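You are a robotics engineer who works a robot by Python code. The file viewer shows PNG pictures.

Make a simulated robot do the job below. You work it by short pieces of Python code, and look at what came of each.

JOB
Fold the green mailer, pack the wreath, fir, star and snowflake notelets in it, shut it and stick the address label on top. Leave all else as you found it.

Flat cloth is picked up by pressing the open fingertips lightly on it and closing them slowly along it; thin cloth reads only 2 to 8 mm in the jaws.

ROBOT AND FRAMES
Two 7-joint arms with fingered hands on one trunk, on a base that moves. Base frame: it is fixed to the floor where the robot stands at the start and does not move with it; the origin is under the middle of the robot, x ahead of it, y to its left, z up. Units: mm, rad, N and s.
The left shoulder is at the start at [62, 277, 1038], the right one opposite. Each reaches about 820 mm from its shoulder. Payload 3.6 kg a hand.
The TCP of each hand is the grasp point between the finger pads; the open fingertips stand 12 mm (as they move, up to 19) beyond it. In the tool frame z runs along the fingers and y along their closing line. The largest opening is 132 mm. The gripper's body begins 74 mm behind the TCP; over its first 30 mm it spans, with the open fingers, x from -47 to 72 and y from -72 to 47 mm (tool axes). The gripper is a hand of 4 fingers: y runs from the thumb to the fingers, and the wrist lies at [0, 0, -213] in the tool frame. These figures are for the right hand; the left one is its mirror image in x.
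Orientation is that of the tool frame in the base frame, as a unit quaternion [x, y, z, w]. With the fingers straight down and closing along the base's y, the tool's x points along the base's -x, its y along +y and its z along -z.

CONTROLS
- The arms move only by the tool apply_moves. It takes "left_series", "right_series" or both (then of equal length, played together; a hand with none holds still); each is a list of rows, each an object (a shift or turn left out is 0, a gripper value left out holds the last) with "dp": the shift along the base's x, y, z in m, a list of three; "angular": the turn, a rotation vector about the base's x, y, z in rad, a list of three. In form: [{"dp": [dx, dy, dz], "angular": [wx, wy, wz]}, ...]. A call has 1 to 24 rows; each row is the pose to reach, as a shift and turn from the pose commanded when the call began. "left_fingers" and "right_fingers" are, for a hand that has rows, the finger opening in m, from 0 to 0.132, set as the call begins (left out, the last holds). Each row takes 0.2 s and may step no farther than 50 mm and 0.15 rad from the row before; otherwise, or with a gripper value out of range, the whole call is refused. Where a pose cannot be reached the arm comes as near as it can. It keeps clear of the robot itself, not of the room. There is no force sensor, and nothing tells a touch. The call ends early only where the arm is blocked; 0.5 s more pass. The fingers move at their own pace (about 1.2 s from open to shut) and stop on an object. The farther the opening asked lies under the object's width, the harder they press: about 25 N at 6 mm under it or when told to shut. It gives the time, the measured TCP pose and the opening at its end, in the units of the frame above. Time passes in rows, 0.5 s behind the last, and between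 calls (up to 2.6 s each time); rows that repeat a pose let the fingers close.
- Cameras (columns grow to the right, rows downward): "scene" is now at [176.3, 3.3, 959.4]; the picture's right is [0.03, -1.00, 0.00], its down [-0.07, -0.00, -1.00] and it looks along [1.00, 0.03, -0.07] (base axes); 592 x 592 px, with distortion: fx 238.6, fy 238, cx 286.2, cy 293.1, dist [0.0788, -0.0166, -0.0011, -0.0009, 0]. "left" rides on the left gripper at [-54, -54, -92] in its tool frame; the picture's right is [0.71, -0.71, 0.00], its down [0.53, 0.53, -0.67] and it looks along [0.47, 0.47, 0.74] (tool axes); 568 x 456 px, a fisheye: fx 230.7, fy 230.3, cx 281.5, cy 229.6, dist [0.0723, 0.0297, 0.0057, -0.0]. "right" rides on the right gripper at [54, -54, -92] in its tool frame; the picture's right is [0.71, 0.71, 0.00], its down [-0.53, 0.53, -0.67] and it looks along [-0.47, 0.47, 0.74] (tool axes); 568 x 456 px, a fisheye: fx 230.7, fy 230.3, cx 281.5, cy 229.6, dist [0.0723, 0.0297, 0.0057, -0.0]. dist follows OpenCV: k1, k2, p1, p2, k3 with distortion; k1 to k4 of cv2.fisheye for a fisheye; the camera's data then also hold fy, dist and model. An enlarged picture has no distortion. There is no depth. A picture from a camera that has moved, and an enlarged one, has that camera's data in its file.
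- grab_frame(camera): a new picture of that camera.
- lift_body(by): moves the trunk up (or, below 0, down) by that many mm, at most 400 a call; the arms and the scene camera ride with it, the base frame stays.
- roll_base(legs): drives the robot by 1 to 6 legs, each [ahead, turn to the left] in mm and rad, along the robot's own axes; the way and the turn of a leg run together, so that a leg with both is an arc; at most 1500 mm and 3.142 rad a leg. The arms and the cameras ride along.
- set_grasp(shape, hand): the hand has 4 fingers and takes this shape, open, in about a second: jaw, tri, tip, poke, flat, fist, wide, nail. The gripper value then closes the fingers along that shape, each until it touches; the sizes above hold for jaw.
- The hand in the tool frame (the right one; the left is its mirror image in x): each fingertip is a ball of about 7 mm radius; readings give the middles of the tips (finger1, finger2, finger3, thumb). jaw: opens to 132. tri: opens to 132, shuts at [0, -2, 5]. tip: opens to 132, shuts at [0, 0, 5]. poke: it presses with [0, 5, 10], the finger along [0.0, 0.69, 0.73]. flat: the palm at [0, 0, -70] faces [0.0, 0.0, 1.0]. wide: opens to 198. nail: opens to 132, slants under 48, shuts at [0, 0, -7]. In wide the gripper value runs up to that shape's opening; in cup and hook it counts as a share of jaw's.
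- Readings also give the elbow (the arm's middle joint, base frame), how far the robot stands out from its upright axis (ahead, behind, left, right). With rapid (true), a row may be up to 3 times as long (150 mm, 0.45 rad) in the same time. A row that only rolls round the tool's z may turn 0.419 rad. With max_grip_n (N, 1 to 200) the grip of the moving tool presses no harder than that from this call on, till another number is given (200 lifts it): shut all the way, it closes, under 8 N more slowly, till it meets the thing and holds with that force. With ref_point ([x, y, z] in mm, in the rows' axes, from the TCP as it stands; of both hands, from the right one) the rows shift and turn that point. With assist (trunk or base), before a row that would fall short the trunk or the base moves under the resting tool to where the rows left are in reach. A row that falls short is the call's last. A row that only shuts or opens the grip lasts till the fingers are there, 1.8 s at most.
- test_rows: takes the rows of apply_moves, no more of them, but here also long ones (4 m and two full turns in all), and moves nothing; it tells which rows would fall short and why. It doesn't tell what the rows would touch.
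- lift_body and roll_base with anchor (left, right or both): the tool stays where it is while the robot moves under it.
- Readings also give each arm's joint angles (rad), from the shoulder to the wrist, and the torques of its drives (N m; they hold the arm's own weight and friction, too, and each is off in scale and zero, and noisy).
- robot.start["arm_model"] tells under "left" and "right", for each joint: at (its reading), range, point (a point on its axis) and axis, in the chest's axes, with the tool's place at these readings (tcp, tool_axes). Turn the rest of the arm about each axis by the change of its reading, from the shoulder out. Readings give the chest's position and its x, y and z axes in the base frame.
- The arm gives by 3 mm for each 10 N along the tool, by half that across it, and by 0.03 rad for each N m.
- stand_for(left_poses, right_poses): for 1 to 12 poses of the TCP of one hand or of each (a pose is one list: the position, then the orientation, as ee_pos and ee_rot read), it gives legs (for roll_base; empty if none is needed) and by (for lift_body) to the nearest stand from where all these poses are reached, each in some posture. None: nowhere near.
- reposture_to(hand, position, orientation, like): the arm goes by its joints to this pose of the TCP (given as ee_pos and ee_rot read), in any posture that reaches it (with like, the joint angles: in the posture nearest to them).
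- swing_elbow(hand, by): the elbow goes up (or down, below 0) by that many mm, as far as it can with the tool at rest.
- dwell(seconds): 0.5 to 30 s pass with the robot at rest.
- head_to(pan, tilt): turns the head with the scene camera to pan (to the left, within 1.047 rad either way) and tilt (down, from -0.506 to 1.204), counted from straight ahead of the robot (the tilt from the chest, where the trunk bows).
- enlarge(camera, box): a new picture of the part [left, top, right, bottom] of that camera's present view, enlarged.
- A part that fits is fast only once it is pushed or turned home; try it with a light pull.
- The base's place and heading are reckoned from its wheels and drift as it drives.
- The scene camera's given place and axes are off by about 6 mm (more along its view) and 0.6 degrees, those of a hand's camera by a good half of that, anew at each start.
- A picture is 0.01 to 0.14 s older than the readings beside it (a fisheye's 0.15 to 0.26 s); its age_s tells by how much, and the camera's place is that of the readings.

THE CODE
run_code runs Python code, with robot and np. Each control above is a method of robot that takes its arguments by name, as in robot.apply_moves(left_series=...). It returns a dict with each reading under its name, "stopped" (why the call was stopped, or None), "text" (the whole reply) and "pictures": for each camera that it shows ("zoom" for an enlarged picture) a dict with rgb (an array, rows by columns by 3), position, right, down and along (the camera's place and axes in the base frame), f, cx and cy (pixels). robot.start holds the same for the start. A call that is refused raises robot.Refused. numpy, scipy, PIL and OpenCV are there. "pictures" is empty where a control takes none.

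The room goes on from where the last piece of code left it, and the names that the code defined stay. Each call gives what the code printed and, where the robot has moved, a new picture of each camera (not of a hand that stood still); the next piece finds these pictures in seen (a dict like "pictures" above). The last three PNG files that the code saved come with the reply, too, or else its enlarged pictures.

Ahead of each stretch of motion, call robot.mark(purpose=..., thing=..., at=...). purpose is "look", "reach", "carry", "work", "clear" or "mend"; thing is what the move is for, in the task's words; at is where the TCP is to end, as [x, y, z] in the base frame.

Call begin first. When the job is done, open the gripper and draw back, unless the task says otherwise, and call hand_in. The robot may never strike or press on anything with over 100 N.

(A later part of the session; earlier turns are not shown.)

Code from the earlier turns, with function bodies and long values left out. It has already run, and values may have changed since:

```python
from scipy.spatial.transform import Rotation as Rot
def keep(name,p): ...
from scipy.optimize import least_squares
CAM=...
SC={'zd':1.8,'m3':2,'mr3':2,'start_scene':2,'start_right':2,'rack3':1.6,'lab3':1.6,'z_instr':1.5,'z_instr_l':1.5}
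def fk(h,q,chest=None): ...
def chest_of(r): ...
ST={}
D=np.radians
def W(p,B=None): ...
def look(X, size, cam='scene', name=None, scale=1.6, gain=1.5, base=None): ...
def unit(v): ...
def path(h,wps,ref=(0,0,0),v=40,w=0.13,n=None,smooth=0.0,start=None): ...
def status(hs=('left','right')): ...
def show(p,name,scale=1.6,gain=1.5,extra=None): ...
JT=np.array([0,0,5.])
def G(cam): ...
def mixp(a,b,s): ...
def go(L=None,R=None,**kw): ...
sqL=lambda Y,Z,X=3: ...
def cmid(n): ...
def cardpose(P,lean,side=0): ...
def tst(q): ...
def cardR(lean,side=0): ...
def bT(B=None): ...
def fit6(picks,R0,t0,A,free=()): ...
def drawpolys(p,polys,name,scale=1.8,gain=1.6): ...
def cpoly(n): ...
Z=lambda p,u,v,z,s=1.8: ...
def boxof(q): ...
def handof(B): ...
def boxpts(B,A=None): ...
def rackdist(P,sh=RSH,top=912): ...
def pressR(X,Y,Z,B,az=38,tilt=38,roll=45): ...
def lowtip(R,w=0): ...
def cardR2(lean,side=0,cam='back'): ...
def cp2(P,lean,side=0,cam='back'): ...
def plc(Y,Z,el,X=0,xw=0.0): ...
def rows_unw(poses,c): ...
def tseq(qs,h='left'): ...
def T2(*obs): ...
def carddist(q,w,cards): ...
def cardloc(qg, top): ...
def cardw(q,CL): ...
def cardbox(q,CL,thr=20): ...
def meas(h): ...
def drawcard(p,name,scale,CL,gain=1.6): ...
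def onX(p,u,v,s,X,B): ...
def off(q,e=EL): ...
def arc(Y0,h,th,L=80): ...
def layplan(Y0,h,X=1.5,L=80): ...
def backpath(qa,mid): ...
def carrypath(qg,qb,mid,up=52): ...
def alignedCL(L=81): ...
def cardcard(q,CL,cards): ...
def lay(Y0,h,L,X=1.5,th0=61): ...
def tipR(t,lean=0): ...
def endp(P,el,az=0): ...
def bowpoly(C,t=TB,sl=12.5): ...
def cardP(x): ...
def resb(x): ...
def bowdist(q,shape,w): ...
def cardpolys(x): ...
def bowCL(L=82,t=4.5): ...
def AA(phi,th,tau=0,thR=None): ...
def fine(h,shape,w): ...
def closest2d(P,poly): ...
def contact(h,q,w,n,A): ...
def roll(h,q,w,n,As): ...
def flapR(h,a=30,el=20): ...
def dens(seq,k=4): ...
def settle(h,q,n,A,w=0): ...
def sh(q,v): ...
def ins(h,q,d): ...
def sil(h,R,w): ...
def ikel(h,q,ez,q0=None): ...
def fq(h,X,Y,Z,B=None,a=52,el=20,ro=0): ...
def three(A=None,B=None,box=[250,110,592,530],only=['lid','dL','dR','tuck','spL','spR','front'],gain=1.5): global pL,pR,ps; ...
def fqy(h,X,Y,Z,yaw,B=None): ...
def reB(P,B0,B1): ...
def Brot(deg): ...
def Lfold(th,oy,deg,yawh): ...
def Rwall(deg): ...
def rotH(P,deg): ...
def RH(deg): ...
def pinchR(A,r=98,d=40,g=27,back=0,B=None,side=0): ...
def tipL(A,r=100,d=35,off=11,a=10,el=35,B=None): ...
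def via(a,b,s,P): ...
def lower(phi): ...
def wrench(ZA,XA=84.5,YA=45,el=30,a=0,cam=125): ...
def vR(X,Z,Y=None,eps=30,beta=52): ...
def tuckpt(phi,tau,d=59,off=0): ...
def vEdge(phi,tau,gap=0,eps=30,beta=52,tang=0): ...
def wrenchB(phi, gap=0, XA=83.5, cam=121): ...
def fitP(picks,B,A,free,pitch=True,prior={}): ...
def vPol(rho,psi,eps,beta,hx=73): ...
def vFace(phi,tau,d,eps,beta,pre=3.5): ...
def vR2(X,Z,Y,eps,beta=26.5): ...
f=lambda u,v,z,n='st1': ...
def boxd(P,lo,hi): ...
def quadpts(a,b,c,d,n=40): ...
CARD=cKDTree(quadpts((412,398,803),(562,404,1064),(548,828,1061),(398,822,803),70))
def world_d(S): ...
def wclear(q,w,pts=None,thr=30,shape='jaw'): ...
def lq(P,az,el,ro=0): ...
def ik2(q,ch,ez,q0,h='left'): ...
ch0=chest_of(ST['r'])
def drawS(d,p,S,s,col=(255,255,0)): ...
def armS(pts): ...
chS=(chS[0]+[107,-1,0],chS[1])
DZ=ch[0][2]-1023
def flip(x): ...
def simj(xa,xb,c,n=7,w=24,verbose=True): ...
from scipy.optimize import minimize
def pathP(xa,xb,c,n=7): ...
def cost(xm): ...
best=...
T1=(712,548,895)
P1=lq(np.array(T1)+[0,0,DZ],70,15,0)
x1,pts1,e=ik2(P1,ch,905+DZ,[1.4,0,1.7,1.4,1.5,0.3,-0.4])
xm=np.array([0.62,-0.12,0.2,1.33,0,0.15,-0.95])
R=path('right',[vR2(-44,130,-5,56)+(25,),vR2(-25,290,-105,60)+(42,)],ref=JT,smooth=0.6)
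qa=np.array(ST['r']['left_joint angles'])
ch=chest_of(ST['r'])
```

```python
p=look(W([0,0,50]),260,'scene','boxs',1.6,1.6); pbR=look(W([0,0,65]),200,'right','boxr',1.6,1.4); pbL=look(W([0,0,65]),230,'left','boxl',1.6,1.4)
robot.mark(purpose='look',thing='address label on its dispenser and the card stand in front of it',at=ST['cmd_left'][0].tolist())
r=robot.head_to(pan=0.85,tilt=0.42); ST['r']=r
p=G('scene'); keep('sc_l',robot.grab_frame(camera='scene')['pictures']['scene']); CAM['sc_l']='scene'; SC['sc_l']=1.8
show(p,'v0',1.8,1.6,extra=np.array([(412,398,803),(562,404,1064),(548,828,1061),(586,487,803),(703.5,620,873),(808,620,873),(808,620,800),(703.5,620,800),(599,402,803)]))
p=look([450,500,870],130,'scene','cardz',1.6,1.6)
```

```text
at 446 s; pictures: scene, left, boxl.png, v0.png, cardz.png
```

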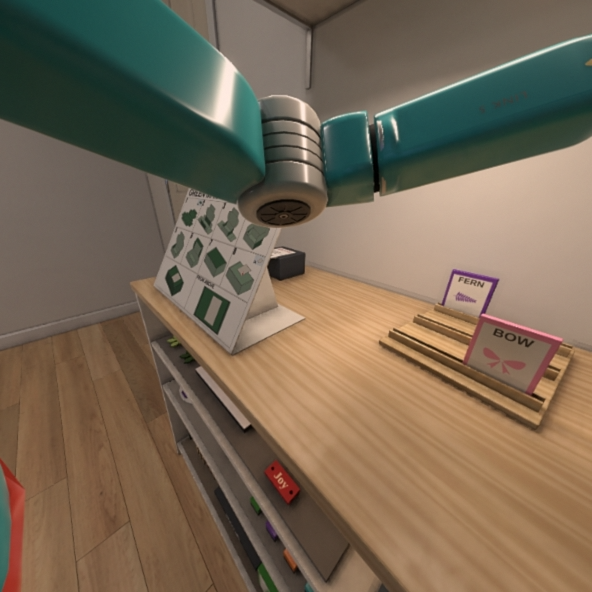

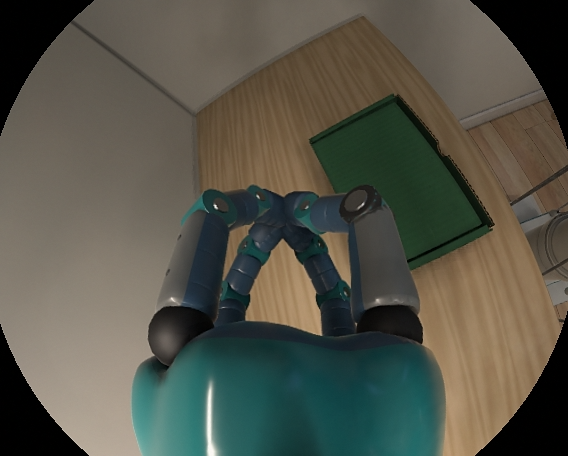

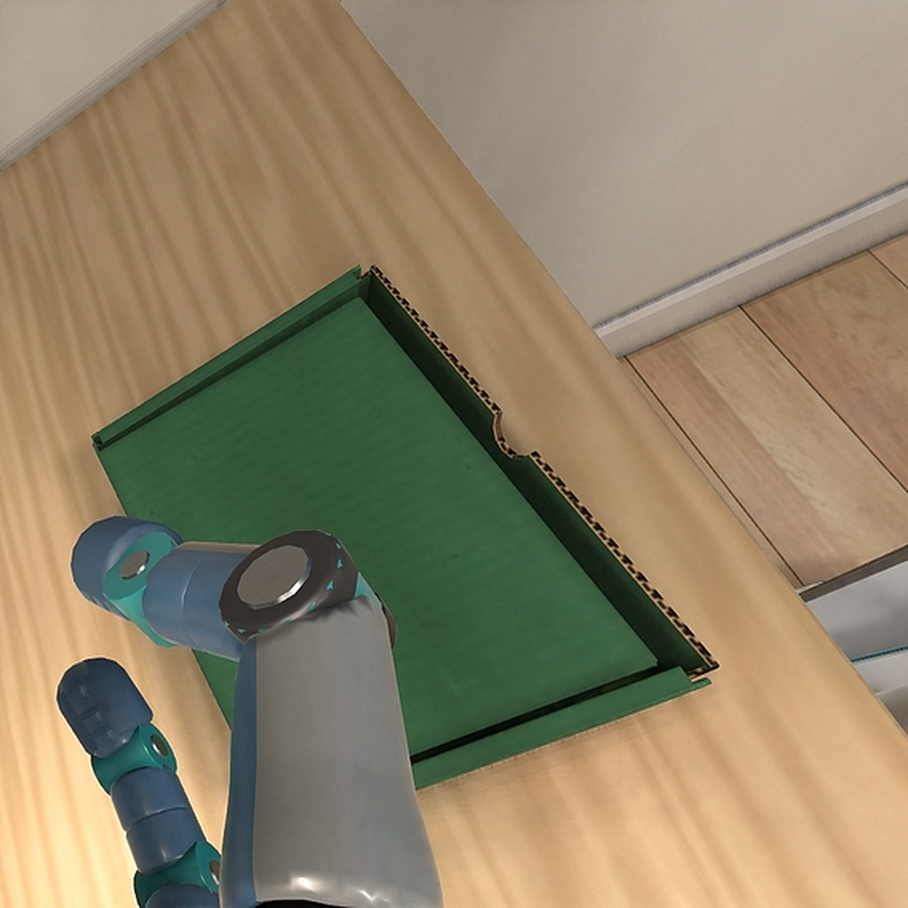

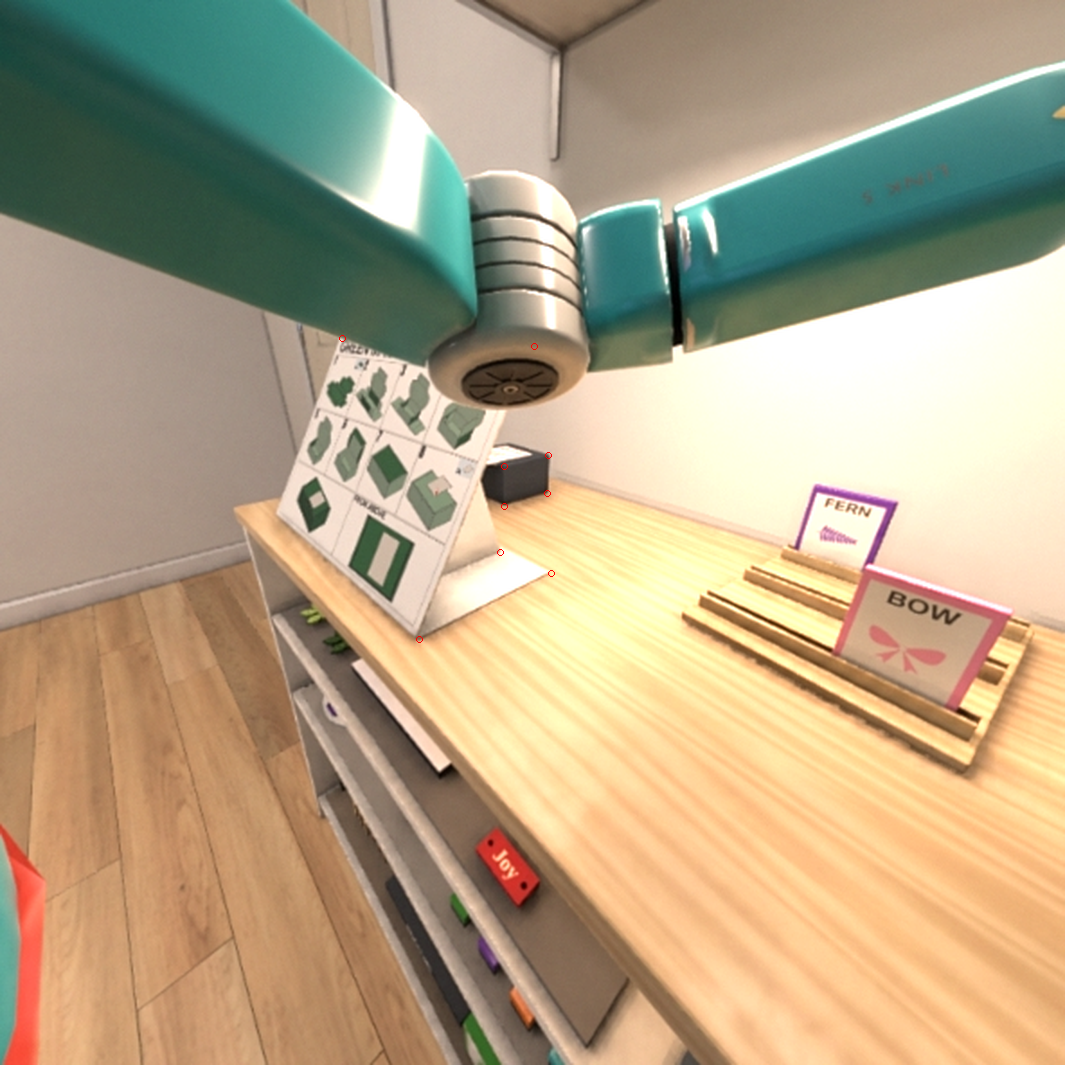

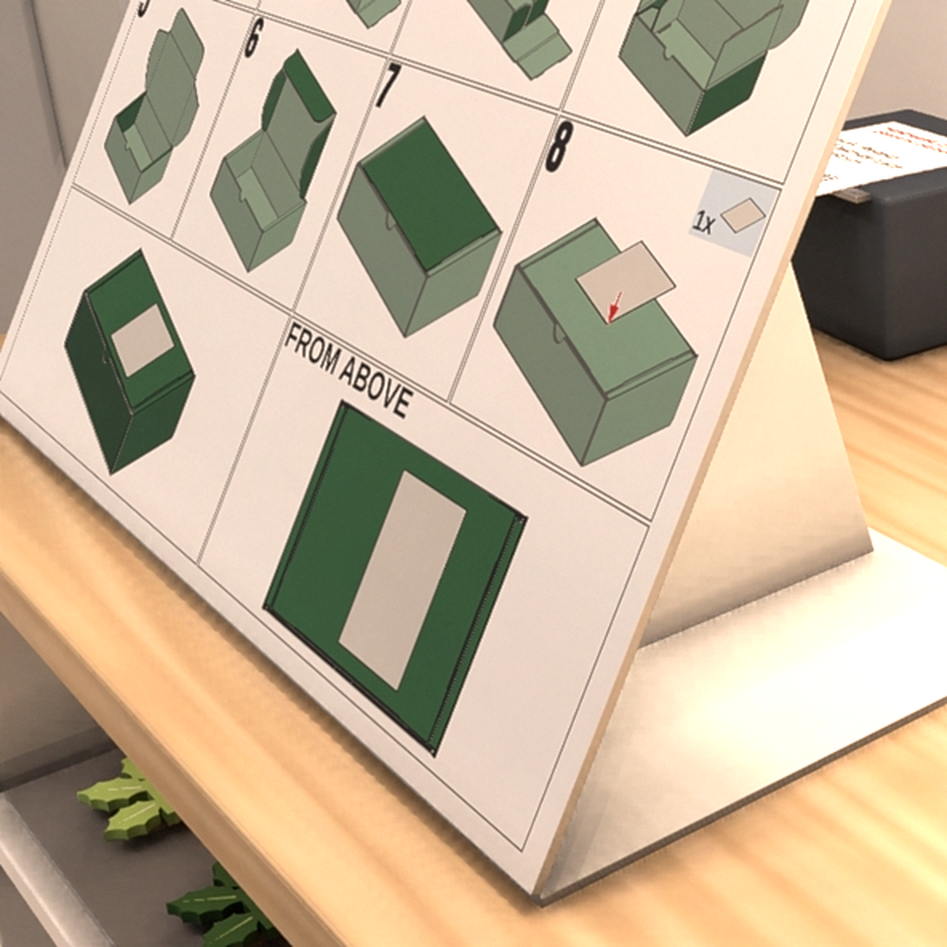

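```python
import cv2
H=cv2.getPerspectiveTransform(np.float32([(342,402),(525,518),(436,755),(264,607)]),np.float32([(73.3,114.3),(73.3,-114.3),(-73.3,-114.3),(-73.3,114.3)]))
lab=cv2.perspectiveTransform(np.float32([[(406,471),(466,510),(398,690),(339,643)]]),H)[0]; print(lab.round(1),lab.mean(0))
print(ST['r']['left_width'],ST['r']['left_fingertips'])
def repo(h,x,c=None):
    P,Rt,_,_=fk(h,x,c or chest_of(ST['r'])); r=robot.reposture_to(hand=h,position=P.round(1).tolist(),orientation=Rot.from_matrix(Rt).as_quat().round(5).tolist(),like=np.round(x,3).tolist()); ST['r']=r; ST['cmd_'+h]=(P,Rt); print(r['stopped'],r['text'].split('\n')[0]); status([h]); return r
robot.mark(purpose='reach',thing='address label on the dispenser',at=P1[0].tolist())
r=repo('left',xm)
```

```text
[[ 57.8  15.6]
 [ 58.  -58. ]
 [-57.7 -57.9]
 [-58.8  17.6]] [ -0.192 -20.653]
20.1 [[-4.9, -0.4, -1.0], [0.7, 6.2, 0.4], [4.3, 0.3, -0.7], [-0.5, -7.5, -0.3]]
Traceback (most recent call last):
  File "code376", line 8, in <module>
    r=repo('left',xm)
  File "code376", line 6, in repo
    P,Rt,_,_=fk(h,x,c or chest_of(ST['r'])); r=robot.reposture_to(hand=h,position=P.round(1).tolist(),orientation=Rot.from_matrix(Rt).as_quat().round(5).tolist(),like=np.round(x,3).tolist()); ST['r']=r; ST['cmd_'+h]=(P,Rt); print(r['stopped'],r['text'].split('\n')[0]); status([h]); return r
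                                               ~~~~~~~~~~~~~~~~~~^^^^^^^^^^^^^^^^^^^^^^^^^^^^^^^^^^^^^^^^^^^^^^^^^^^^^^^^^^^^^^^^^^^^^^^^^^^^^^^^^^^^^^^^^^^^^^^^^^^^^^^^^^^^^^^^^^^^^^^^^^^^^
Refused: it found no way there; nothing moved
at 446 s; pictures: scene
```

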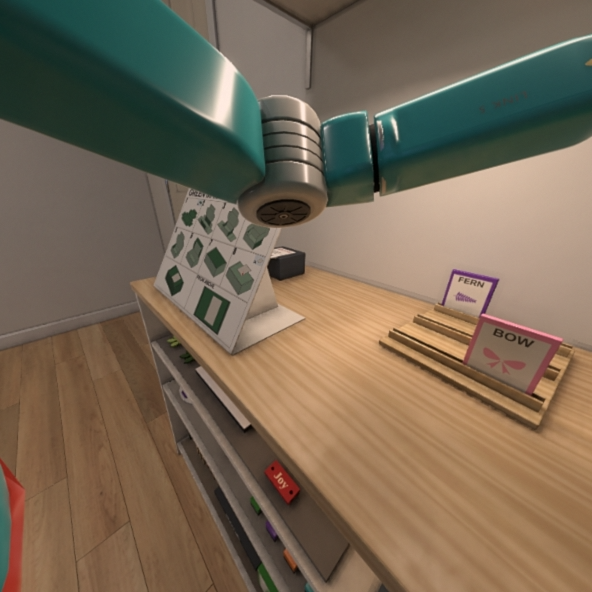

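```python
qa=np.array(ST['r']['left_joint angles']); ch=chest_of(ST['r'])
def devl(F):
    P=np.array([f[0] for f in F]); s=np.linspace(0,1,len(P))[:,None]; return np.linalg.norm(P-(P[0]*(1-s)+P[-1]*s),axis=1).max()
def cost(xm,ret=False):
    F1=pathP(qa,xm,ch,7); F2=pathP(xm,x1,ch,7); F=F1+F2[1:]; P=np.array([f[0] for f in F]); Wr=np.array([f[2][5] for f in F]); El=np.array([f[2][3] for f in F])
    dc=CARD.query(np.r_[Wr,(Wr+np.array([f[2][4] for f in F]))/2])[0].min()-48
    c=max(devl(F1),devl(F2))+0.1*np.linalg.norm(np.diff(P,axis=0),axis=1).sum()+3*np.maximum(0,P[:,0]-800).sum()+3*np.maximum(0,1020-P[:,2]).sum()+3*np.maximum(0,1000-Wr[:,2]).sum()+3*max(0,50-dc)+1e3*max(0,-0.2-xm[1])+3*np.maximum(0,340-El[:,0]).sum()+300*max(0,0.25-abs(xm[5]))
    return (devl(F1),devl(F2),dc) if ret else c
for x0 in ([0.7,0,0.0,1.3,-0.5,0.3,-1.0],[0.7,0,0.0,1.3,-0.3,-0.4,-1.0]):
    s=minimize(cost,x0,method='Nelder-Mead',options=dict(maxiter=1200,xatol=1e-2,fatol=0.3,initial_simplex=np.r_[[x0],x0+0.2*np.eye(7)])); print(s.x.round(2),round(s.fun),np.round(cost(s.x,True)))
    print(simj(qa,s.x,ch,5)); print(simj(s.x,x1,ch,5))
```

```text
[ 1.26 -0.06  0.85  0.18 -0.74  2.28 -4.92] 184 [99. 99. 58.]
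0.0 [ 628. -104. 1045.] [ 0.06 -0.86 -0.5 ] elbow [ 441.  303. 1091.] wrist [ 616.   80. 1151.] {}
0.25 [ 659.  -62. 1138.] [-0.1  -0.96 -0.26] elbow [ 444.  278. 1098.] wrist [ 681.  142. 1194.] {}
0.5 [ 655.    2. 1207.] [-0.31 -0.93  0.19] elbow [ 445.  257. 1102.] wrist [ 721.  200. 1167.] {}
0.75 [ 638.   84. 1231.] [-0.43 -0.6   0.67] elbow [ 443.  237. 1102.] wrist [ 731.  212. 1088.] {}
1.0 [ 610.  153. 1191.] [-0.44 -0.02  0.9 ] elbow [ 438.  216. 1097.] wrist [ 704.  156. 1000.] {'bow:body': 51.7}
(96, 0, 51.7)
0.0 [ 610.  153. 1191.] [-0.44 -0.02  0.9 ] elbow [ 438.  216. 1097.] wrist [ 704.  156. 1000.] {'bow:body': 51.7}
0.25 [ 667.  286. 1229.] [-0.24  0.45  0.86] elbow [ 433.  207. 1089.] wrist [ 718.  191. 1045.] {}
0.5 [ 684.  428. 1176.] [-0.14  0.88  0.45] elbow [ 427.  197. 1081.] wrist [ 713.  241. 1080.] {}
0.75 [ 696.  509. 1090.] [ 0.04  1.   -0.06] elbow [ 420.  187. 1073.] wrist [ 687.  296. 1102.] {'card:f3': 87.8}
1.0 [ 710.  544. 1056.] [ 0.33  0.91 -0.26] elbow [ 413.  177. 1065.] wrist [ 640.  350. 1111.] {'card:arm': 57.5}
(84, 0, 51.7)
[ 0.71 -0.17 -0.08  1.68 -0.46 -0.25 -1.04] 277 [165. 165.  58.]
0.0 [ 628. -104. 1045.] [ 0.06 -0.86 -0.5 ] elbow [ 441.  303. 1091.] wrist [ 616.   80. 1151.] {}
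0.25 [ 602. -148. 1168.] [ 0.05 -1.    0.06] elbow [ 425.  277. 1051.] wrist [ 591.   64. 1154.] {}
0.5 [ 625. -106. 1270.] [ 0.24 -0.82  0.52] elbow [ 402.  252. 1015.] wrist [ 573.   68. 1158.] {}
0.75 [ 680.  -13. 1301.] [ 0.55 -0.48  0.68] elbow [373. 226. 985.] wrist [ 562.   89. 1156.] {}
1.0 [ 731.   84. 1251.] [ 0.84 -0.19  0.52] elbow [341. 201. 961.] wrist [ 553.  124. 1141.] {}
(165, 0, 1000000000.0)
0.0 [ 731.   84. 1251.] [ 0.84 -0.19  0.52] elbow [341. 201. 961.] wrist [ 553.  124. 1141.] {}
0.25 [ 753.  208. 1306.] [0.74 0.03 0.67] elbow [366. 197. 987.] wrist [ 596.  200. 1164.] {}
0.5 [ 747.  364. 1308.] [0.6  0.44 0.67] elbow [ 387.  192. 1013.] wrist [ 620.  271. 1166.] {}
0.75 [ 726.  501. 1219.] [0.44 0.83 0.34] elbow [ 402.  186. 1040.] wrist [ 633.  324. 1147.] {'card:arm': 82.8}
1.0 [ 710.  544. 1056.] [ 0.33  0.91 -0.26] elbow [ 413.  177. 1065.] wrist [ 640.  350. 1111.] {'card:arm': 57.5}
(164, 0, 57.5)
at 446 s; pictures: none, as the robot has not moved
```

```python
def simik(h,poses,q0,c):
    q=np.array(q0,float); out=[]
    for P_,R_ in [x[:2] for x in poses]:
        for it in range(12):
            P,Rt,pts,axs=fk(h,q,c); e=np.r_[(P_-P)/1000,Rot.from_matrix(R_@Rt.T).as_rotvec()*0.3]
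            J=np.r_[np.cross(axs,P-pts).T/1000,axs.T*0.3]; dq=J.T@np.linalg.solve(J@J.T+1e-5*np.eye(6),e); q=q+dq*min(1,0.1/max(1e-9,np.abs(dq).max()))
        out.append((q.copy(),pts))
    return out
q0=ST['cmd_left']; z0=q0[1][:,2]; az0=np.degrees(np.arctan2(z0[1],z0[0])); el0=np.degrees(np.arcsin(-z0[2])); w0=q0[0]-213*z0; cam=q0[1]@unit([-1,-1,0]); up=unit(np.array([0,0,1.])-z0*z0[2]); ro0=np.degrees(np.arctan2(cam@np.cross(z0,up),cam@up)); print(az0,el0,ro0,w0)
def wq(Wp,az,el,ro):
    q=lq((0,0,0),az,el,ro); return (np.array(Wp)+213*q[1][:,2],q[1])
def swing(N,az1=55,hump=52,ro1=-360):
    out=[]
    for s in np.linspace(0,1,N+1)[1:]:
        out.append(wq(w0+s*(np.array([622,225,1112])-w0),az0+s*(az1-az0),el0+s*(8-el0)-hump*np.sin(np.pi*s),ro0+s*(ro1-ro0)))
    return out
Ls=swing(48); prev=q0; mx=0
for q in Ls: mx=max(mx,np.linalg.norm(Rot.from_matrix(q[1]@prev[1].T).as_rotvec())); prev=q
print('max step',mx)
for i,(q,(x,pts)) in enumerate(zip(Ls,simik('left',Ls,qa,ch))):
    if i%4==3: print(i,q[0].round(),x.round(2),pts[3].round(),wclear(q,40,pts,thr=80))
```

```text
-85.99394914300319 30.000000000000004 31.000000000000007 [ 615.731   81.632 1146.969]
max step 0.1850047350971248
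3 [ 672. -105. 1090.] [ 1.11  0.34 -0.75  1.33 -1.57  0.65 -1.32] [ 434.  307. 1073.] {}
7 [ 715.  -83. 1140.] [ 1.06  0.31 -0.66  1.35 -1.72  0.41 -0.66] [ 426.  306. 1057.] {}
11 [ 749.  -44. 1183.] [ 0.95  0.19 -0.42  1.36 -2.    0.31 -0.08] [ 409.  282. 1023.] {}
15 [ 771.    5. 1216.] [ 0.88 -0.01 -0.13  1.38 -2.09  0.28  0.23] [387. 236. 998.] {}
19 [ 783.   56. 1237.] [ 0.86 -0.15  0.08  1.39 -2.01  0.23  0.44] [373. 202. 992.] {}
23 [ 791.  106. 1245.] [ 0.87 -0.24  0.24  1.4  -1.87  0.17  0.63] [365. 178. 994.] {'wall:th': 79.5}
27 [ 798.  154. 1243.] [ 0.89 -0.33  0.41  1.42 -1.75  0.14  0.86] [ 359.  156. 1000.] {'wall:th': 72.3}
31 [ 803.  203. 1229.] [ 0.95 -0.42  0.61  1.43 -1.71  0.1   1.16] [ 356.  133. 1013.] {'wall:th': 66.9}
35 [ 805.  255. 1205.] [ 1.05 -0.5   0.85  1.45 -1.45  0.04  1.24] [ 356.  111. 1034.] {'wall:th': 65.4}
39 [ 797.  309. 1171.] [ 1.36 -0.59  1.4   1.46 -1.13  0.12  1.17] [ 362.   76. 1091.] {'wall:th': 71.5}
43 [ 776.  359. 1128.] [ 1.67 -0.55  1.92  1.46 -0.79  0.2   1.17] [ 374.   66. 1149.] {}
47 [ 743.  398. 1082.] [ 1.85 -0.45  2.25  1.46 -0.46  0.31  1.3 ] [ 388.   75. 1193.] {}
at 446 s; pictures: none, as the robot has not moved
```

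```python
xm=np.array([0.73,-0.12,-0.1,1.64,-0.46,-0.25,-1.04]); print(np.round(cost(xm,True)))
robot.mark(purpose='reach',thing='address label on the dispenser',at=P1[0].tolist())
r=repo('left',xm)
```

```text
[158. 174.  58.]
None time: 450.4
left pos [742.8, 83.8, 1241.9] err [-0.538  0.502  0.313] rot err [-0.0, 0.002, -0.002] w 25.3 elbow [441.6, 348.7, 1285.2] 
   q [1.787, 0.691, -1.908, 1.676, -0.501, -1.395, 0.902] tau [16.26, 4.43, 3.25, -2.32, -0.44, -0.51, -0.04] 
   tips tool [[-18.7, 0.4, 5.0], [-0.3, 18.6, 5.3], [19.0, -0.3, 4.6], [-0.6, -19.4, 4.8]] 
   tips box [[239.1, 236.4, 426.9], [224.3, 224.6, 444.6], [223.1, 247.3, 459.3], [239.2, 259.4, 440.7]]
t 450.4 chest [109.3, 0.3, 1183.4] stopped None
at 450 s; pictures: scene, left
```

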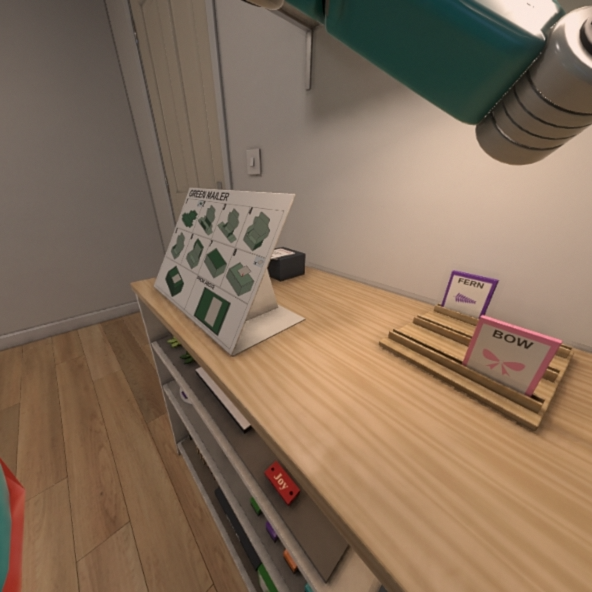

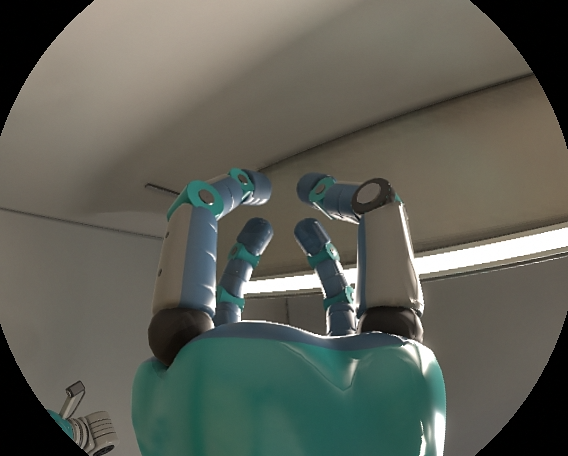

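```python
qb=np.array(ST['r']['left_joint angles']); ch=chest_of(ST['r'])
print('done path',devl(pathP(qa,qb,ch,13)),simj(qa,qb,ch,13,verbose=False))
z=meas('left')[1][:,2]; cam=meas('left')[1]@unit([-1,-1,0]); up=unit(np.array([0,0,1.])-z*z[2]); print('roll now',np.degrees(np.arctan2(cam@np.cross(z,up),cam@up)))
def swivel(h,q,c,q0,ang):
    # ang: 0 = elbow straight under the shoulder-wrist line, + = toward the right (inner side of the left arm)
    def sw(pts):
        u=unit(pts[5]-pts[1]); dn=unit(np.array([0,0,-1.])+u*u[2]); rt=np.cross(dn,u); e=pts[3]-pts[1]; return np.arctan2(e@rt,e@dn)
    def res(x):
        P,Rt,pts,axs=fk(h,x,c); return np.r_[P-q[0],200*Rot.from_matrix(Rt@q[1].T).as_rotvec(),30*((sw(pts)-D(ang)+np.pi)%(2*np.pi)-np.pi)]
    s=least_squares(res,q0); return s.x,fk(h,s.x,c)[2]
def swof(pts):
    u=unit(pts[5]-pts[1]); dn=unit(np.array([0,0,-1.])+u*u[2]); rt=np.cross(dn,u); e=pts[3]-pts[1]; return np.degrees(np.arctan2(e@rt,e@dn))
print('swivel now',swof(fk('left',qb,ch)[2]))
g=lq((682,653,873.5),70,15,90)
for a in (30,40,50,60,70,80,90):
    x,pts=swivel('left',g,chS,[1.36,-0.07,1.62,1.44,-1.55,-0.36,1.18],a); print('grasp',a,x.round(2),pts[3].round(),wclear(g,0,pts,thr=45))
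for Wp in ((645,375,1200),(660,400,1180)):
  for a in (0,30,50,65):
    q=wq(Wp,70,15,90); x,pts=swivel('left',q,ch,[1.2,0.1,0.8,1.2,-1.3,-0.8,1.6],a); print(Wp,a,x.round(2),pts[3].round(),wclear(q,25,pts,thr=80))
```

```text
done path 127.05636402886482 (107, 0, 1000000000.0)
roll now -140.9599038937813
swivel now -124.14062337485525
grasp 30 [ 0.94  0.06  0.93  1.43 -1.19 -0.84  1.35] [404. 280. 828.] {'card:arm': 22.3, 'gus:arm': 15.3, 'plate:arm': 26.5, 'table:arm': -23.9, 'blk:th': 6.1, 'bar:th': -0.2}
grasp 40 [ 1.03  0.    1.1   1.44 -1.27 -0.72  1.3 ] [416. 257. 846.] {'card:arm': 29.0, 'gus:body': 16.3, 'plate:arm': 41.9, 'table:arm': -6.4, 'blk:th': 6.1, 'bar:th': -0.2}
grasp 50 [ 1.13 -0.04  1.27  1.44 -1.36 -0.6   1.24] [429. 238. 867.] {'card:arm': 32.7, 'gus:body': 16.3, 'table:arm': 15.4, 'blk:th': 6.1, 'bar:th': -0.2}
grasp 60 [ 1.24 -0.07  1.44  1.44 -1.45 -0.48  1.2 ] [441. 223. 893.] {'card:arm': 34.7, 'gus:body': 16.3, 'table:arm': 40.8, 'blk:th': 6.1, 'bar:th': -0.2}
grasp 70 [ 1.36 -0.07  1.62  1.44 -1.55 -0.36  1.18] [452. 213. 921.] {'card:arm': 34.9, 'gus:body': 16.3, 'blk:th': 6.1, 'bar:th': -0.2}
grasp 80 [ 1.47 -0.06  1.8   1.44 -1.7  -0.24  1.21] [461. 208. 951.] {'card:arm': 33.3, 'gus:body': 16.3, 'blk:th': 6.1, 'bar:th': -0.2}
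grasp 90 [ 1.58 -0.02  1.98  1.44 -2.02 -0.12  1.4 ] [468. 208. 982.] {'card:arm': 30.5, 'gus:body': 16.3, 'blk:th': 6.1, 'bar:th': -0.2}
(645, 375, 1200) 0 [ 0.95  0.28  0.35  1.32 -1.01 -1.36  1.52] [ 411.  331. 1036.] {'card:arm': 24.4}
(645, 375, 1200) 30 [ 1.11  0.02  0.81  1.33 -1.37 -1.05  1.39] [ 426.  251. 1057.] {'card:arm': 63.4}
(645, 375, 1200) 50 [ 1.28 -0.1   1.15  1.34 -1.62 -0.82  1.37] [ 434.  207. 1094.] {}
(645, 375, 1200) 65 [ 1.44 -0.15  1.43  1.34 -1.85 -0.65  1.41] [ 439.  184. 1131.] {}
(660, 400, 1180) 0 [ 0.96  0.32  0.38  1.19 -1.01 -1.28  1.59] [ 412.  343. 1042.] {'card:arm': 5.2}
(660, 400, 1180) 30 [ 1.11  0.08  0.84  1.2  -1.38 -0.99  1.47] [ 429.  272. 1061.] {'card:arm': 38.9}
(660, 400, 1180) 50 [ 1.27 -0.02  1.18  1.21 -1.65 -0.78  1.46] [ 439.  233. 1095.] {'card:arm': 63.3}
(660, 400, 1180) 65 [ 1.41 -0.06  1.45  1.21 -1.9  -0.63  1.5 ] [ 446.  213. 1128.] {'card:arm': 78.8}
at 450 s; pictures: none, as the robot has not moved
```

```python
def chz(z):
    s=(ch0[0][2]-z)/(ch0[0][2]-chS[0][2]); return (ch0[0]+s*(chS[0]-ch0[0]),Rot.from_rotvec(s*Rot.from_matrix(chS[1]@ch0[1].T).as_rotvec()).as_matrix()@ch0[1])
for zc in (1023,1060,1100):
    print(zc,[(a,{k[:4]:v for k,v in wclear(g,0,swivel('left',g,chz(zc),[1.36,-0.07,1.62,1.44,-1.55,-0.36,1.18],a)[1],thr=45).items() if 'arm' in k}) for a in (30,45,60,75,90)])
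qE=wq((655,385,1190),70,15,90); xE,pE=swivel('left',qE,ch,[1.3,-0.05,1.2,1.3,-1.6,-0.8,1.4],58); print(xE.round(2),pE[3].round(),qE[0].round())
for Wp,az,el,ro in (((630,290,1230),30,0,20),((630,290,1230),45,5,50),((640,300,1230),55,10,70),((620,260,1220),30,0,20)):
  for a in (-45,-25,-5):
    q=wq(Wp,az,el,ro); x,pts=swivel('left',q,ch,(qb+xE)/2,a); print(Wp,az,a,x.round(2),pts[3].round(),round(devl(pathP(qb,x,ch,9))),simj(qb,x,ch,9,verbose=False),round(devl(pathP(x,xE,ch,9))),simj(x,xE,ch,9,verbose=False))
```

```text
1023 [(30, {'card': 22.3, 'gus:': 15.3, 'plat': 26.5, 'tabl': -23.9}), (45, {'card': 31.3, 'tabl': 4.0}), (60, {'card': 34.7, 'tabl': 40.8}), (75, {'card': 34.2}), (90, {'card': 30.5})]
1060 [(30, {'card': 11.8, 'gus:': 14.9, 'plat': 38.8, 'tabl': 4.1}), (45, {'card': 22.4, 'tabl': 30.1}), (60, {'card': 26.7}), (75, {'card': 27.7}), (90, {'card': 25.0})]
1100 [(30, {'card': 0.5, 'gus:': 14.6, 'tabl': 37.4}), (45, {'card': 11.9}), (60, {'card': 17.3}), (75, {'card': 19.1}), (90, {'card': 17.3})]
[ 1.36 -0.09  1.31  1.26 -1.77 -0.72  1.44] [ 440.  207. 1113.] [ 725.  578. 1135.]
(630, 290, 1230) 30 -45 [ 1.01  0.64 -0.36  1.46 -0.32 -1.2   2.96] [ 409.  411. 1087.] 99 (52, 0, 45.1) 180 (180, 0, 45.1)
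(630, 290, 1230) 30 -25 [ 0.96  0.42 -0.08  1.45 -0.48 -1.1   2.71] [ 413.  361. 1052.] 156 (84, 0, 46.2) 127 (126, 0, 46.2)
(630, 290, 1230) 30 -5 [ 0.98  0.2   0.19  1.45 -0.61 -0.98  2.48] [ 415.  301. 1036.] 220 (132, 0, 60.4) 83 (77, 0, 60.4)
(630, 290, 1230) 45 -45 [ 1.01  0.64 -0.36  1.46 -0.4  -1.46  2.46] [ 409.  411. 1087.] 104 (62, 0, 45.1) 164 (163, 0, 45.1)
(630, 290, 1230) 45 -25 [ 0.96  0.42 -0.08  1.45 -0.62 -1.34  2.25] [ 413.  361. 1052.] 162 (94, 0, 46.2) 115 (114, 0, 46.2)
(630, 290, 1230) 45 -5 [ 0.98  0.2   0.19  1.45 -0.82 -1.19  2.06] [ 415.  301. 1036.] 229 (143, 0, 75.3) 75 (71, 0, 75.3)
(640, 300, 1230) 55 -45 [ 1.03  0.65 -0.36  1.4  -0.41 -1.61  2.15] [ 411.  412. 1093.] 109 (72, 0, 43.6) 151 (148, 0, 43.6)
(640, 300, 1230) 55 -25 [ 0.98  0.44 -0.07  1.4  -0.67 -1.49  1.95] [ 415.  363. 1059.] 166 (105, 0, 41.6) 104 (104, 0, 41.6)
(640, 300, 1230) 55 -5 [ 1.    0.22  0.2   1.4  -0.9  -1.32  1.78] [ 419.  306. 1043.] 232 (154, 0, 68.4) 67 (65, 0, 68.4)
(620, 260, 1220) 30 -45 [ 1.    0.6  -0.39  1.51 -0.37 -1.27  2.97] [ 410.  399. 1077.] 98 (45, 0, 46.4) 184 (183, 0, 46.4)
(620, 260, 1220) 30 -25 [ 0.94  0.37 -0.11  1.51 -0.53 -1.16  2.74] [ 410.  347. 1041.] 156 (74, 0, 58.7) 131 (127, 0, 58.7)
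(620, 260, 1220) 30 -5 [ 0.95  0.14  0.15  1.51 -0.67 -1.02  2.51] [ 408.  285. 1024.] 221 (120, 0, 70.4) 87 (77, 0, 70.4)
at 450 s; pictures: none, as the robot has not moved
```

```python
q=wq((640,300,1240),55,10,70); xS1,pts=swivel('left',q,ch,(qb+xE)/2,-36); print(xS1.round(2),pts[3].round(),round(devl(pathP(qb,xS1,ch,9))),simj(qb,xS1,ch,9,verbose=False),round(devl(pathP(xS1,xE,ch,9))),simj(xS1,xE,ch,9,verbose=False))
robot.mark(purpose='reach',thing='address label on the dispenser',at=qE[0].tolist())
r=repo('left',xS1)
```

```text
[ 1.02  0.56 -0.22  1.39 -0.52 -1.57  2.04] [ 416.  391. 1081.] 132 (88, 0, 41.7) 128 (126, 0, 41.7)
None time: 452.9
left pos [760.6, 472.0, 1203.4] err [0.284 0.171 0.387] rot err [-0.003, 0.001, -0.002] w 25.3 elbow [406.3, 460.8, 1177.2] 
   q [1.253, 0.935, -0.874, 1.419, 0.035, -1.691, 2.482] tau [16.31, 5.15, 3.07, 0.08, -0.76, 0.0, -0.03] 
   tips tool [[-18.7, 0.4, 5.0], [-0.3, 18.6, 5.3], [19.0, -0.3, 4.6], [-0.6, -19.4, 4.8]] 
   tips box [[299.9, 627.9, 418.1], [280.9, 643.1, 409.2], [284.2, 633.2, 384.2], [304.6, 617.7, 393.7]]
t 452.9 chest [110.0, 0.4, 1180.5] stopped None
at 453 s; pictures: scene, left
```

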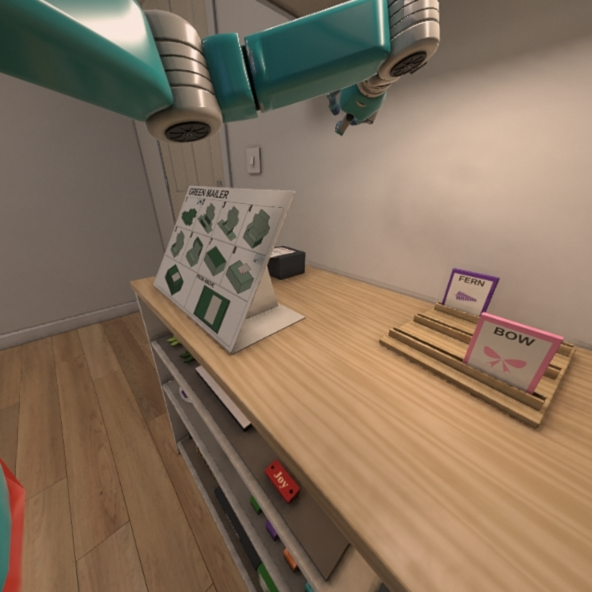

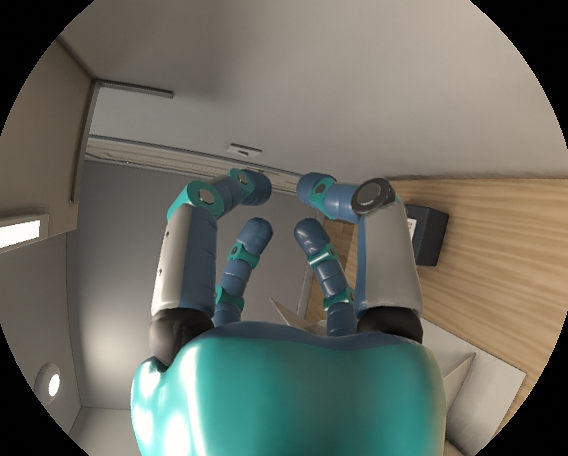

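```python
def rep(h,xa,xb,c=ch,n=20):
    Pa,Ra,pa,_=fk(h,np.array(xa),c); Pb,Rb,pb,_=fk(h,np.array(xb),c); out=simik(h,[mixp((Pa,Ra),(Pb,Rb),s) for s in np.linspace(0,1,n)[1:]],xa,c)
    print('real',np.round(xb,2),'sim',out[-1][0].round(2),'swivel',round(swof(pa)),'->',round(swof(pb)),'sim',round(swof(out[-1][1])))
rep('left',[1.084,-0.052,-0.826,0.648,-1.401,0.792,-2.545],[1.178,0.349,-0.829,1.316,-1.503,0.92,-1.944])
rep('right',[0.072,0.384,-0.143,2.313,0.733,-1.525,2.655],[0.541,0.93,0.138,2.154,1.48,-1.74,2.951])
rep('right',[-0.197,0.541,-0.314,2.389,0.552,-0.925,2.578],[0.155,0.4,-0.113,2.358,0.778,-1.621,2.733])
rep('right',[0.155,0.4,-0.113,2.358,0.778,-1.621,2.733],[0.038,0.38,-0.161,2.276,0.716,-1.468,2.616])
qc=np.array(ST['r']['left_joint angles']); ch=chest_of(ST['r']); print(swof(fk('left',qc,ch)[2]))
qn=ST['cmd_left']
for a in (-75,-50,-25,0,15,30,50):
    x,pts=swivel('left',qn,ch,qc,a); print(a,x.round(2),pts[3].round(),wclear(qn,25,pts,thr=90))
p=look([720,670,873],110,'left','lab5',1.6,1.5)
```

```text
real [ 1.18  0.35 -0.83  1.32 -1.5   0.92 -1.94] sim [ 1.19  0.36 -0.84  1.32 -1.49  0.91 -1.95] swivel -48 -> -59 sim -60
real [ 0.54  0.93  0.14  2.15  1.48 -1.74  2.95] sim [ 0.6   0.66  0.28  2.16  1.33 -2.03  2.9 ] swivel 25 -> 42 sim 24
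real [ 0.16  0.4  -0.11  2.36  0.78 -1.62  2.73] sim [ 0.18  0.59 -0.22  2.36  0.84 -1.47  2.87] swivel 35 -> 25 sim 37
real [ 0.04  0.38 -0.16  2.28  0.72 -1.47  2.62] sim [ 0.04  0.38 -0.16  2.28  0.72 -1.46  2.62] swivel 25 -> 25 sim 25
-75.6984633105395
-75 [ 1.25  0.92 -0.86  1.41  0.02 -1.69  2.48] [ 405.  456. 1174.] {}
-50 [ 1.07  0.7  -0.43  1.4  -0.33 -1.64  2.19] [ 413.  422. 1108.] {'card:arm': 52.6}
-25 [ 1.01  0.44 -0.07  1.4  -0.66 -1.5   1.93] [ 420.  363. 1063.] {'card:arm': 42.4}
0 [ 1.03  0.18  0.28  1.4  -0.95 -1.29  1.73] [ 424.  291. 1047.] {'card:arm': 77.9}
15 [ 1.09  0.02  0.5   1.4  -1.11 -1.14  1.63] [ 425.  247. 1053.] {}
30 [ 1.19 -0.11  0.73  1.41 -1.27 -0.98  1.56] [ 426.  205. 1070.] {}
50 [ 1.37 -0.25  1.1   1.42 -1.49 -0.74  1.5 ] [ 424.  158. 1109.] {}
at 453 s; pictures: lab5.png
```

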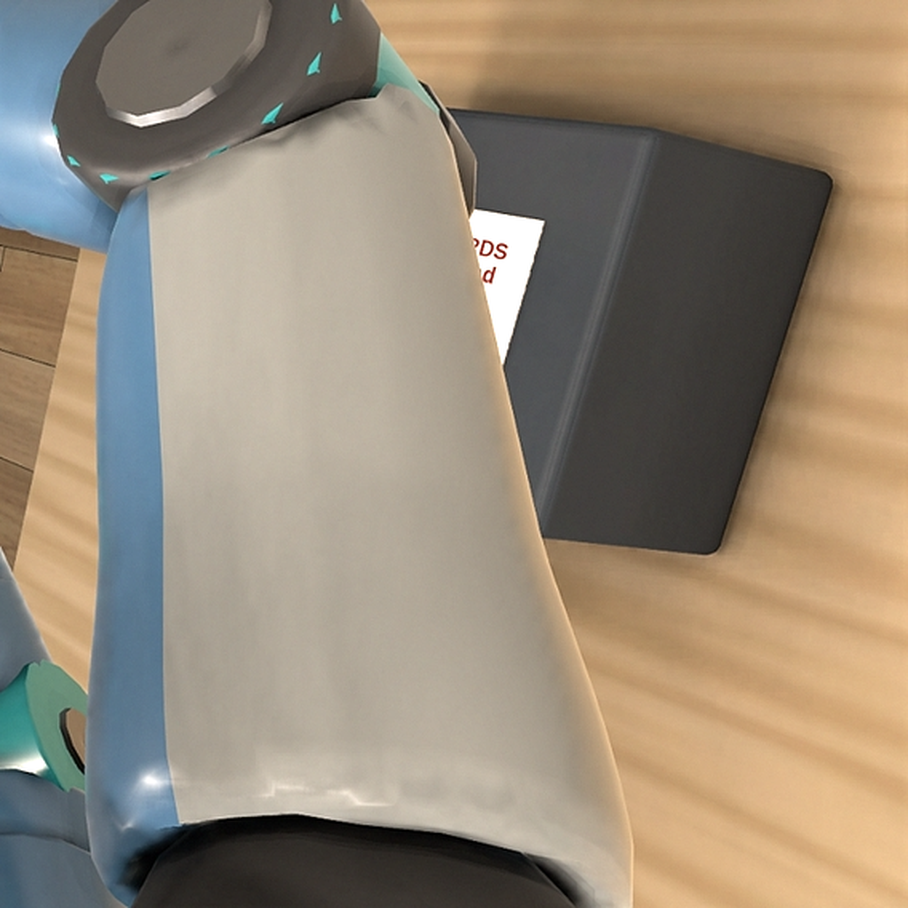

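```python
for a0 in (-8,0):
  xh,pts=swivel('left',qn,ch,qc,a0)
  for Wp,az,el,ro in (((645,340,1230),70,15,90),((645,340,1230),70,15,45),((645,340,1230),70,15,0),((645,330,1170),70,15,90),((645,330,1170),70,15,60)):
    L=path('left',[wq(Wp,az,el,ro)],v=30); out=simik('left',L,xh,ch); x,p_=out[-1]
    print(a0,Wp,ro,len(L),x.round(2),p_[3].round(),round(swof(p_)),wclear(L[-1],25,p_,thr=90))
```

```text
-8 (645, 340, 1230) 90 4 [ 0.99  0.35  0.17  1.35 -0.92 -1.54  1.54] [ 418.  343. 1050.] -11 {'card:arm': 38.3}
-8 (645, 340, 1230) 45 5 [ 1.01  0.25  0.3   1.35 -1.04 -1.45  2.27] [ 422.  316. 1047.] -1 {'card:arm': 50.6}
-8 (645, 340, 1230) 0 11 [ 1.04  0.17  0.42  1.35 -1.14 -1.38  3.01] [ 425.  294. 1048.] 7 {'card:arm': 62.8}
-8 (645, 330, 1170) 90 4 [ 0.88  0.3   0.15  1.36 -0.95 -1.51  1.65] [ 400.  336. 1016.] -11 {'card:arm': 30.6}
-8 (645, 330, 1170) 60 4 [ 0.89  0.23  0.24  1.36 -1.03 -1.44  2.13] [ 402.  318. 1014.] -4 {'card:arm': 38.7}
0 (645, 340, 1230) 90 4 [ 1.01  0.26  0.29  1.35 -1.03 -1.47  1.49] [ 422.  319. 1047.] -2 {'card:arm': 48.9}
0 (645, 340, 1230) 45 5 [ 1.04  0.18  0.41  1.35 -1.13 -1.38  2.23] [ 424.  295. 1048.] 6 {'card:arm': 62.0}
0 (645, 340, 1230) 0 11 [ 1.07  0.11  0.51  1.36 -1.21 -1.31  2.98] [ 426.  276. 1051.] 13 {'card:arm': 72.7}
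0 (645, 330, 1170) 90 4 [ 0.9   0.21  0.27  1.36 -1.06 -1.42  1.59] [ 402.  312. 1013.] -2 {'card:arm': 41.4}
0 (645, 330, 1170) 60 4 [ 0.92  0.15  0.35  1.36 -1.13 -1.37  2.09] [ 404.  295. 1014.] 4 {'card:arm': 49.3}
at 453 s; pictures: none, as the robot has not moved
```

```python
robot.mark(purpose='reach',thing='address label: bring the elbow in so the forearm clears the card',at=qn[0].tolist())
r=robot.swing_elbow(hand='left',by=-140); ST['r']=r; print(r['stopped'],r['text'].split('\n')[0]); status(['left'])
qc=np.array(r['left_joint angles']); ch=chest_of(r); print(swof(fk('left',qc,ch)[2]))
```

```text
None time: 454.8
left pos [759.5, 472.2, 1203.6] err [-0.816  0.371  0.587] rot err [-0.002, 0.002, -0.003] w 25.3 elbow [421.1, 320.8, 1052.6] 
   q [1.009, 0.288, 0.134, 1.407, -0.827, -1.391, 1.794] tau [15.98, 4.83, -1.34, 3.36, -0.45, 0.41, 0.08] 
   tips tool [[-18.7, 0.4, 5.0], [-0.3, 18.6, 5.3], [19.0, -0.3, 4.6], [-0.6, -19.4, 4.8]] 
   tips box [[298.9, 628.2, 418.3], [279.9, 643.4, 409.4], [283.1, 633.6, 384.4], [303.5, 618.0, 393.9]]
t 454.8 chest [110.8, -0.1, 1181.8] stopped None
-10.42569449640442
at 455 s; pictures: scene
```

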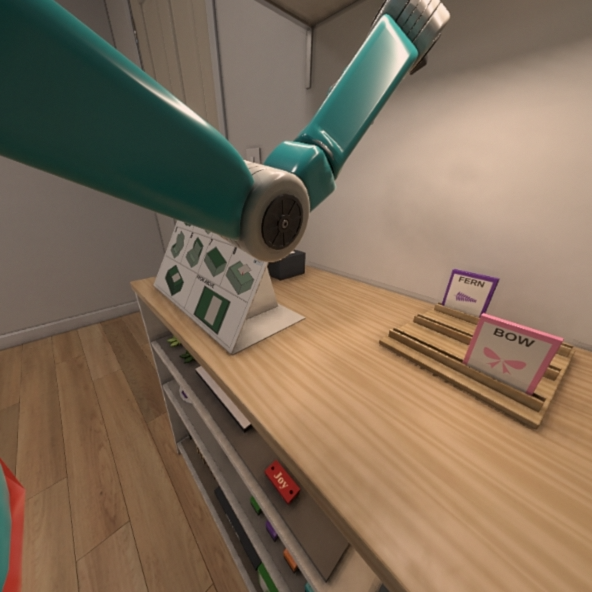

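```python
for Wp in ((650,350,1200),(665,380,1210)):
  for az,el,ro in ((70,40,45),(70,55,45),(70,40,20),(70,55,20),(55,55,30),(70,55,70),(80,55,45)):
    L=path('left',[wq(Wp,az,el,ro)],v=30); out=simik('left',L,qc,ch); x,p_=out[-1]
    print(Wp,az,el,ro,len(L),L[-1][0].round(),x.round(2),p_[3].round(),round(swof(p_)),wclear(L[-1],25,p_,thr=90))
```

```text
(650, 350, 1200) 70 40 45 7 [ 706.  503. 1063.] [ 0.99  0.17  0.43  1.33 -0.86 -1.66  2.26] [ 418.  296. 1036.] 7 {'card:arm': 48.3}
(650, 350, 1200) 70 55 45 8 [ 692.  465. 1026.] [ 1.02  0.11  0.53  1.33 -0.79 -1.81  2.23] [ 420.  278. 1039.] 14 {'card:arm': 57.6}
(650, 350, 1200) 70 40 20 9 [ 706.  503. 1063.] [ 1.01  0.12  0.5   1.33 -0.92 -1.62  2.66] [ 419.  284. 1038.] 12 {'card:arm': 54.9}
(650, 350, 1200) 70 55 20 10 [ 692.  465. 1026.] [ 1.04  0.07  0.6   1.33 -0.86 -1.77  2.63] [ 422.  266. 1043.] 19 {'card:arm': 63.8}
(650, 350, 1200) 55 55 30 8 [ 720.  450. 1026.] [ 1.03  0.08  0.57  1.33 -0.7  -1.71  2.28] [ 421.  272. 1041.] 17 {'card:arm': 61.0}
(650, 350, 1200) 70 55 70 7 [ 692.  465. 1026.] [ 1.    0.15  0.45  1.33 -0.71 -1.85  1.84] [ 418.  293. 1036.] 9 {'card:arm': 50.2}
(650, 350, 1200) 80 55 45 9 [ 671.  470. 1026.] [ 1.02  0.1   0.54  1.33 -0.88 -1.87  2.35] [ 420.  277. 1040.] 15 {'card:f2': 54.3}
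(665, 380, 1210) 70 40 45 7 [ 721.  533. 1073.] [ 1.05  0.24  0.47  1.2  -0.83 -1.6   2.26] [ 428.  315. 1058.] 7 {'card:arm': 34.4}
(665, 380, 1210) 70 55 45 8 [ 707.  495. 1036.] [ 1.08  0.19  0.56  1.2  -0.76 -1.76  2.23] [ 431.  299. 1061.] 14 {'card:arm': 42.8}
(665, 380, 1210) 70 40 20 9 [ 721.  533. 1073.] [ 1.07  0.2   0.54  1.2  -0.89 -1.56  2.67] [ 430.  304. 1060.] 12 {'card:arm': 40.2}
(665, 380, 1210) 70 55 20 10 [ 707.  495. 1036.] [ 1.1   0.15  0.63  1.2  -0.83 -1.72  2.64] [ 433.  288. 1064.] 18 {'card:arm': 49.1}
(665, 380, 1210) 55 55 30 8 [ 735.  480. 1036.] [ 1.09  0.17  0.6   1.2  -0.67 -1.66  2.28] [ 432.  293. 1062.] 16 {'card:arm': 46.1}
(665, 380, 1210) 70 55 70 7 [ 707.  495. 1036.] [ 1.05  0.23  0.48  1.2  -0.68 -1.79  1.84] [ 428.  312. 1058.] 9 {'card:arm': 35.9}
(665, 380, 1210) 80 55 45 9 [ 686.  500. 1036.] [ 1.08  0.18  0.57  1.2  -0.85 -1.82  2.36] [ 431.  297. 1061.] 15 {'card:arm': 43.6}
at 455 s; pictures: none, as the robot has not moved
```

```python
L=path('left',[wq((652,358,1200),70,55,18)],v=30); out=simik('left',L,qc,ch)
print(min(min(wclear(q,25,o[1],thr=200).values()) for q,o in zip(L,out)))
robot.mark(purpose='reach',thing='address label on the dispenser',at=L[-1][0].tolist())
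r=go(L); qc=np.array(r['left_joint angles']); ch=chest_of(r); print(swof(fk('left',qc,ch)[2]))
p=look([730,675,873],190,'left','lab6',1.6,1.2)
```

```text
58.9
11 rows: every row is in reach
left pos [692.3, 473.3, 1026.3] err [-1.485  0.496  0.779] rot err [-0.002, -0.002, 0.0] w 25.3 elbow [424.2, 256.4, 1047.9] 
   q [1.075, 0.047, 0.675, 1.321, -0.915, -1.726, 2.634] tau [16.05, 4.66, -4.27, 3.17, -0.31, 0.25, 0.0] 
   tips tool [[-18.7, 0.4, 5.0], [-0.3, 18.6, 5.3], [19.0, -0.3, 4.6], [-0.6, -19.4, 4.8]] 
   tips box [[220.7, 654.6, 230.3], [204.8, 640.2, 215.9], [224.4, 622.1, 211.6], [241.2, 637.8, 226.5]]
t 457.6 chest [109.8, 1.2, 1182.7] stopped None
22.836156723143674
at 458 s; pictures: scene, left, lab6.png
```

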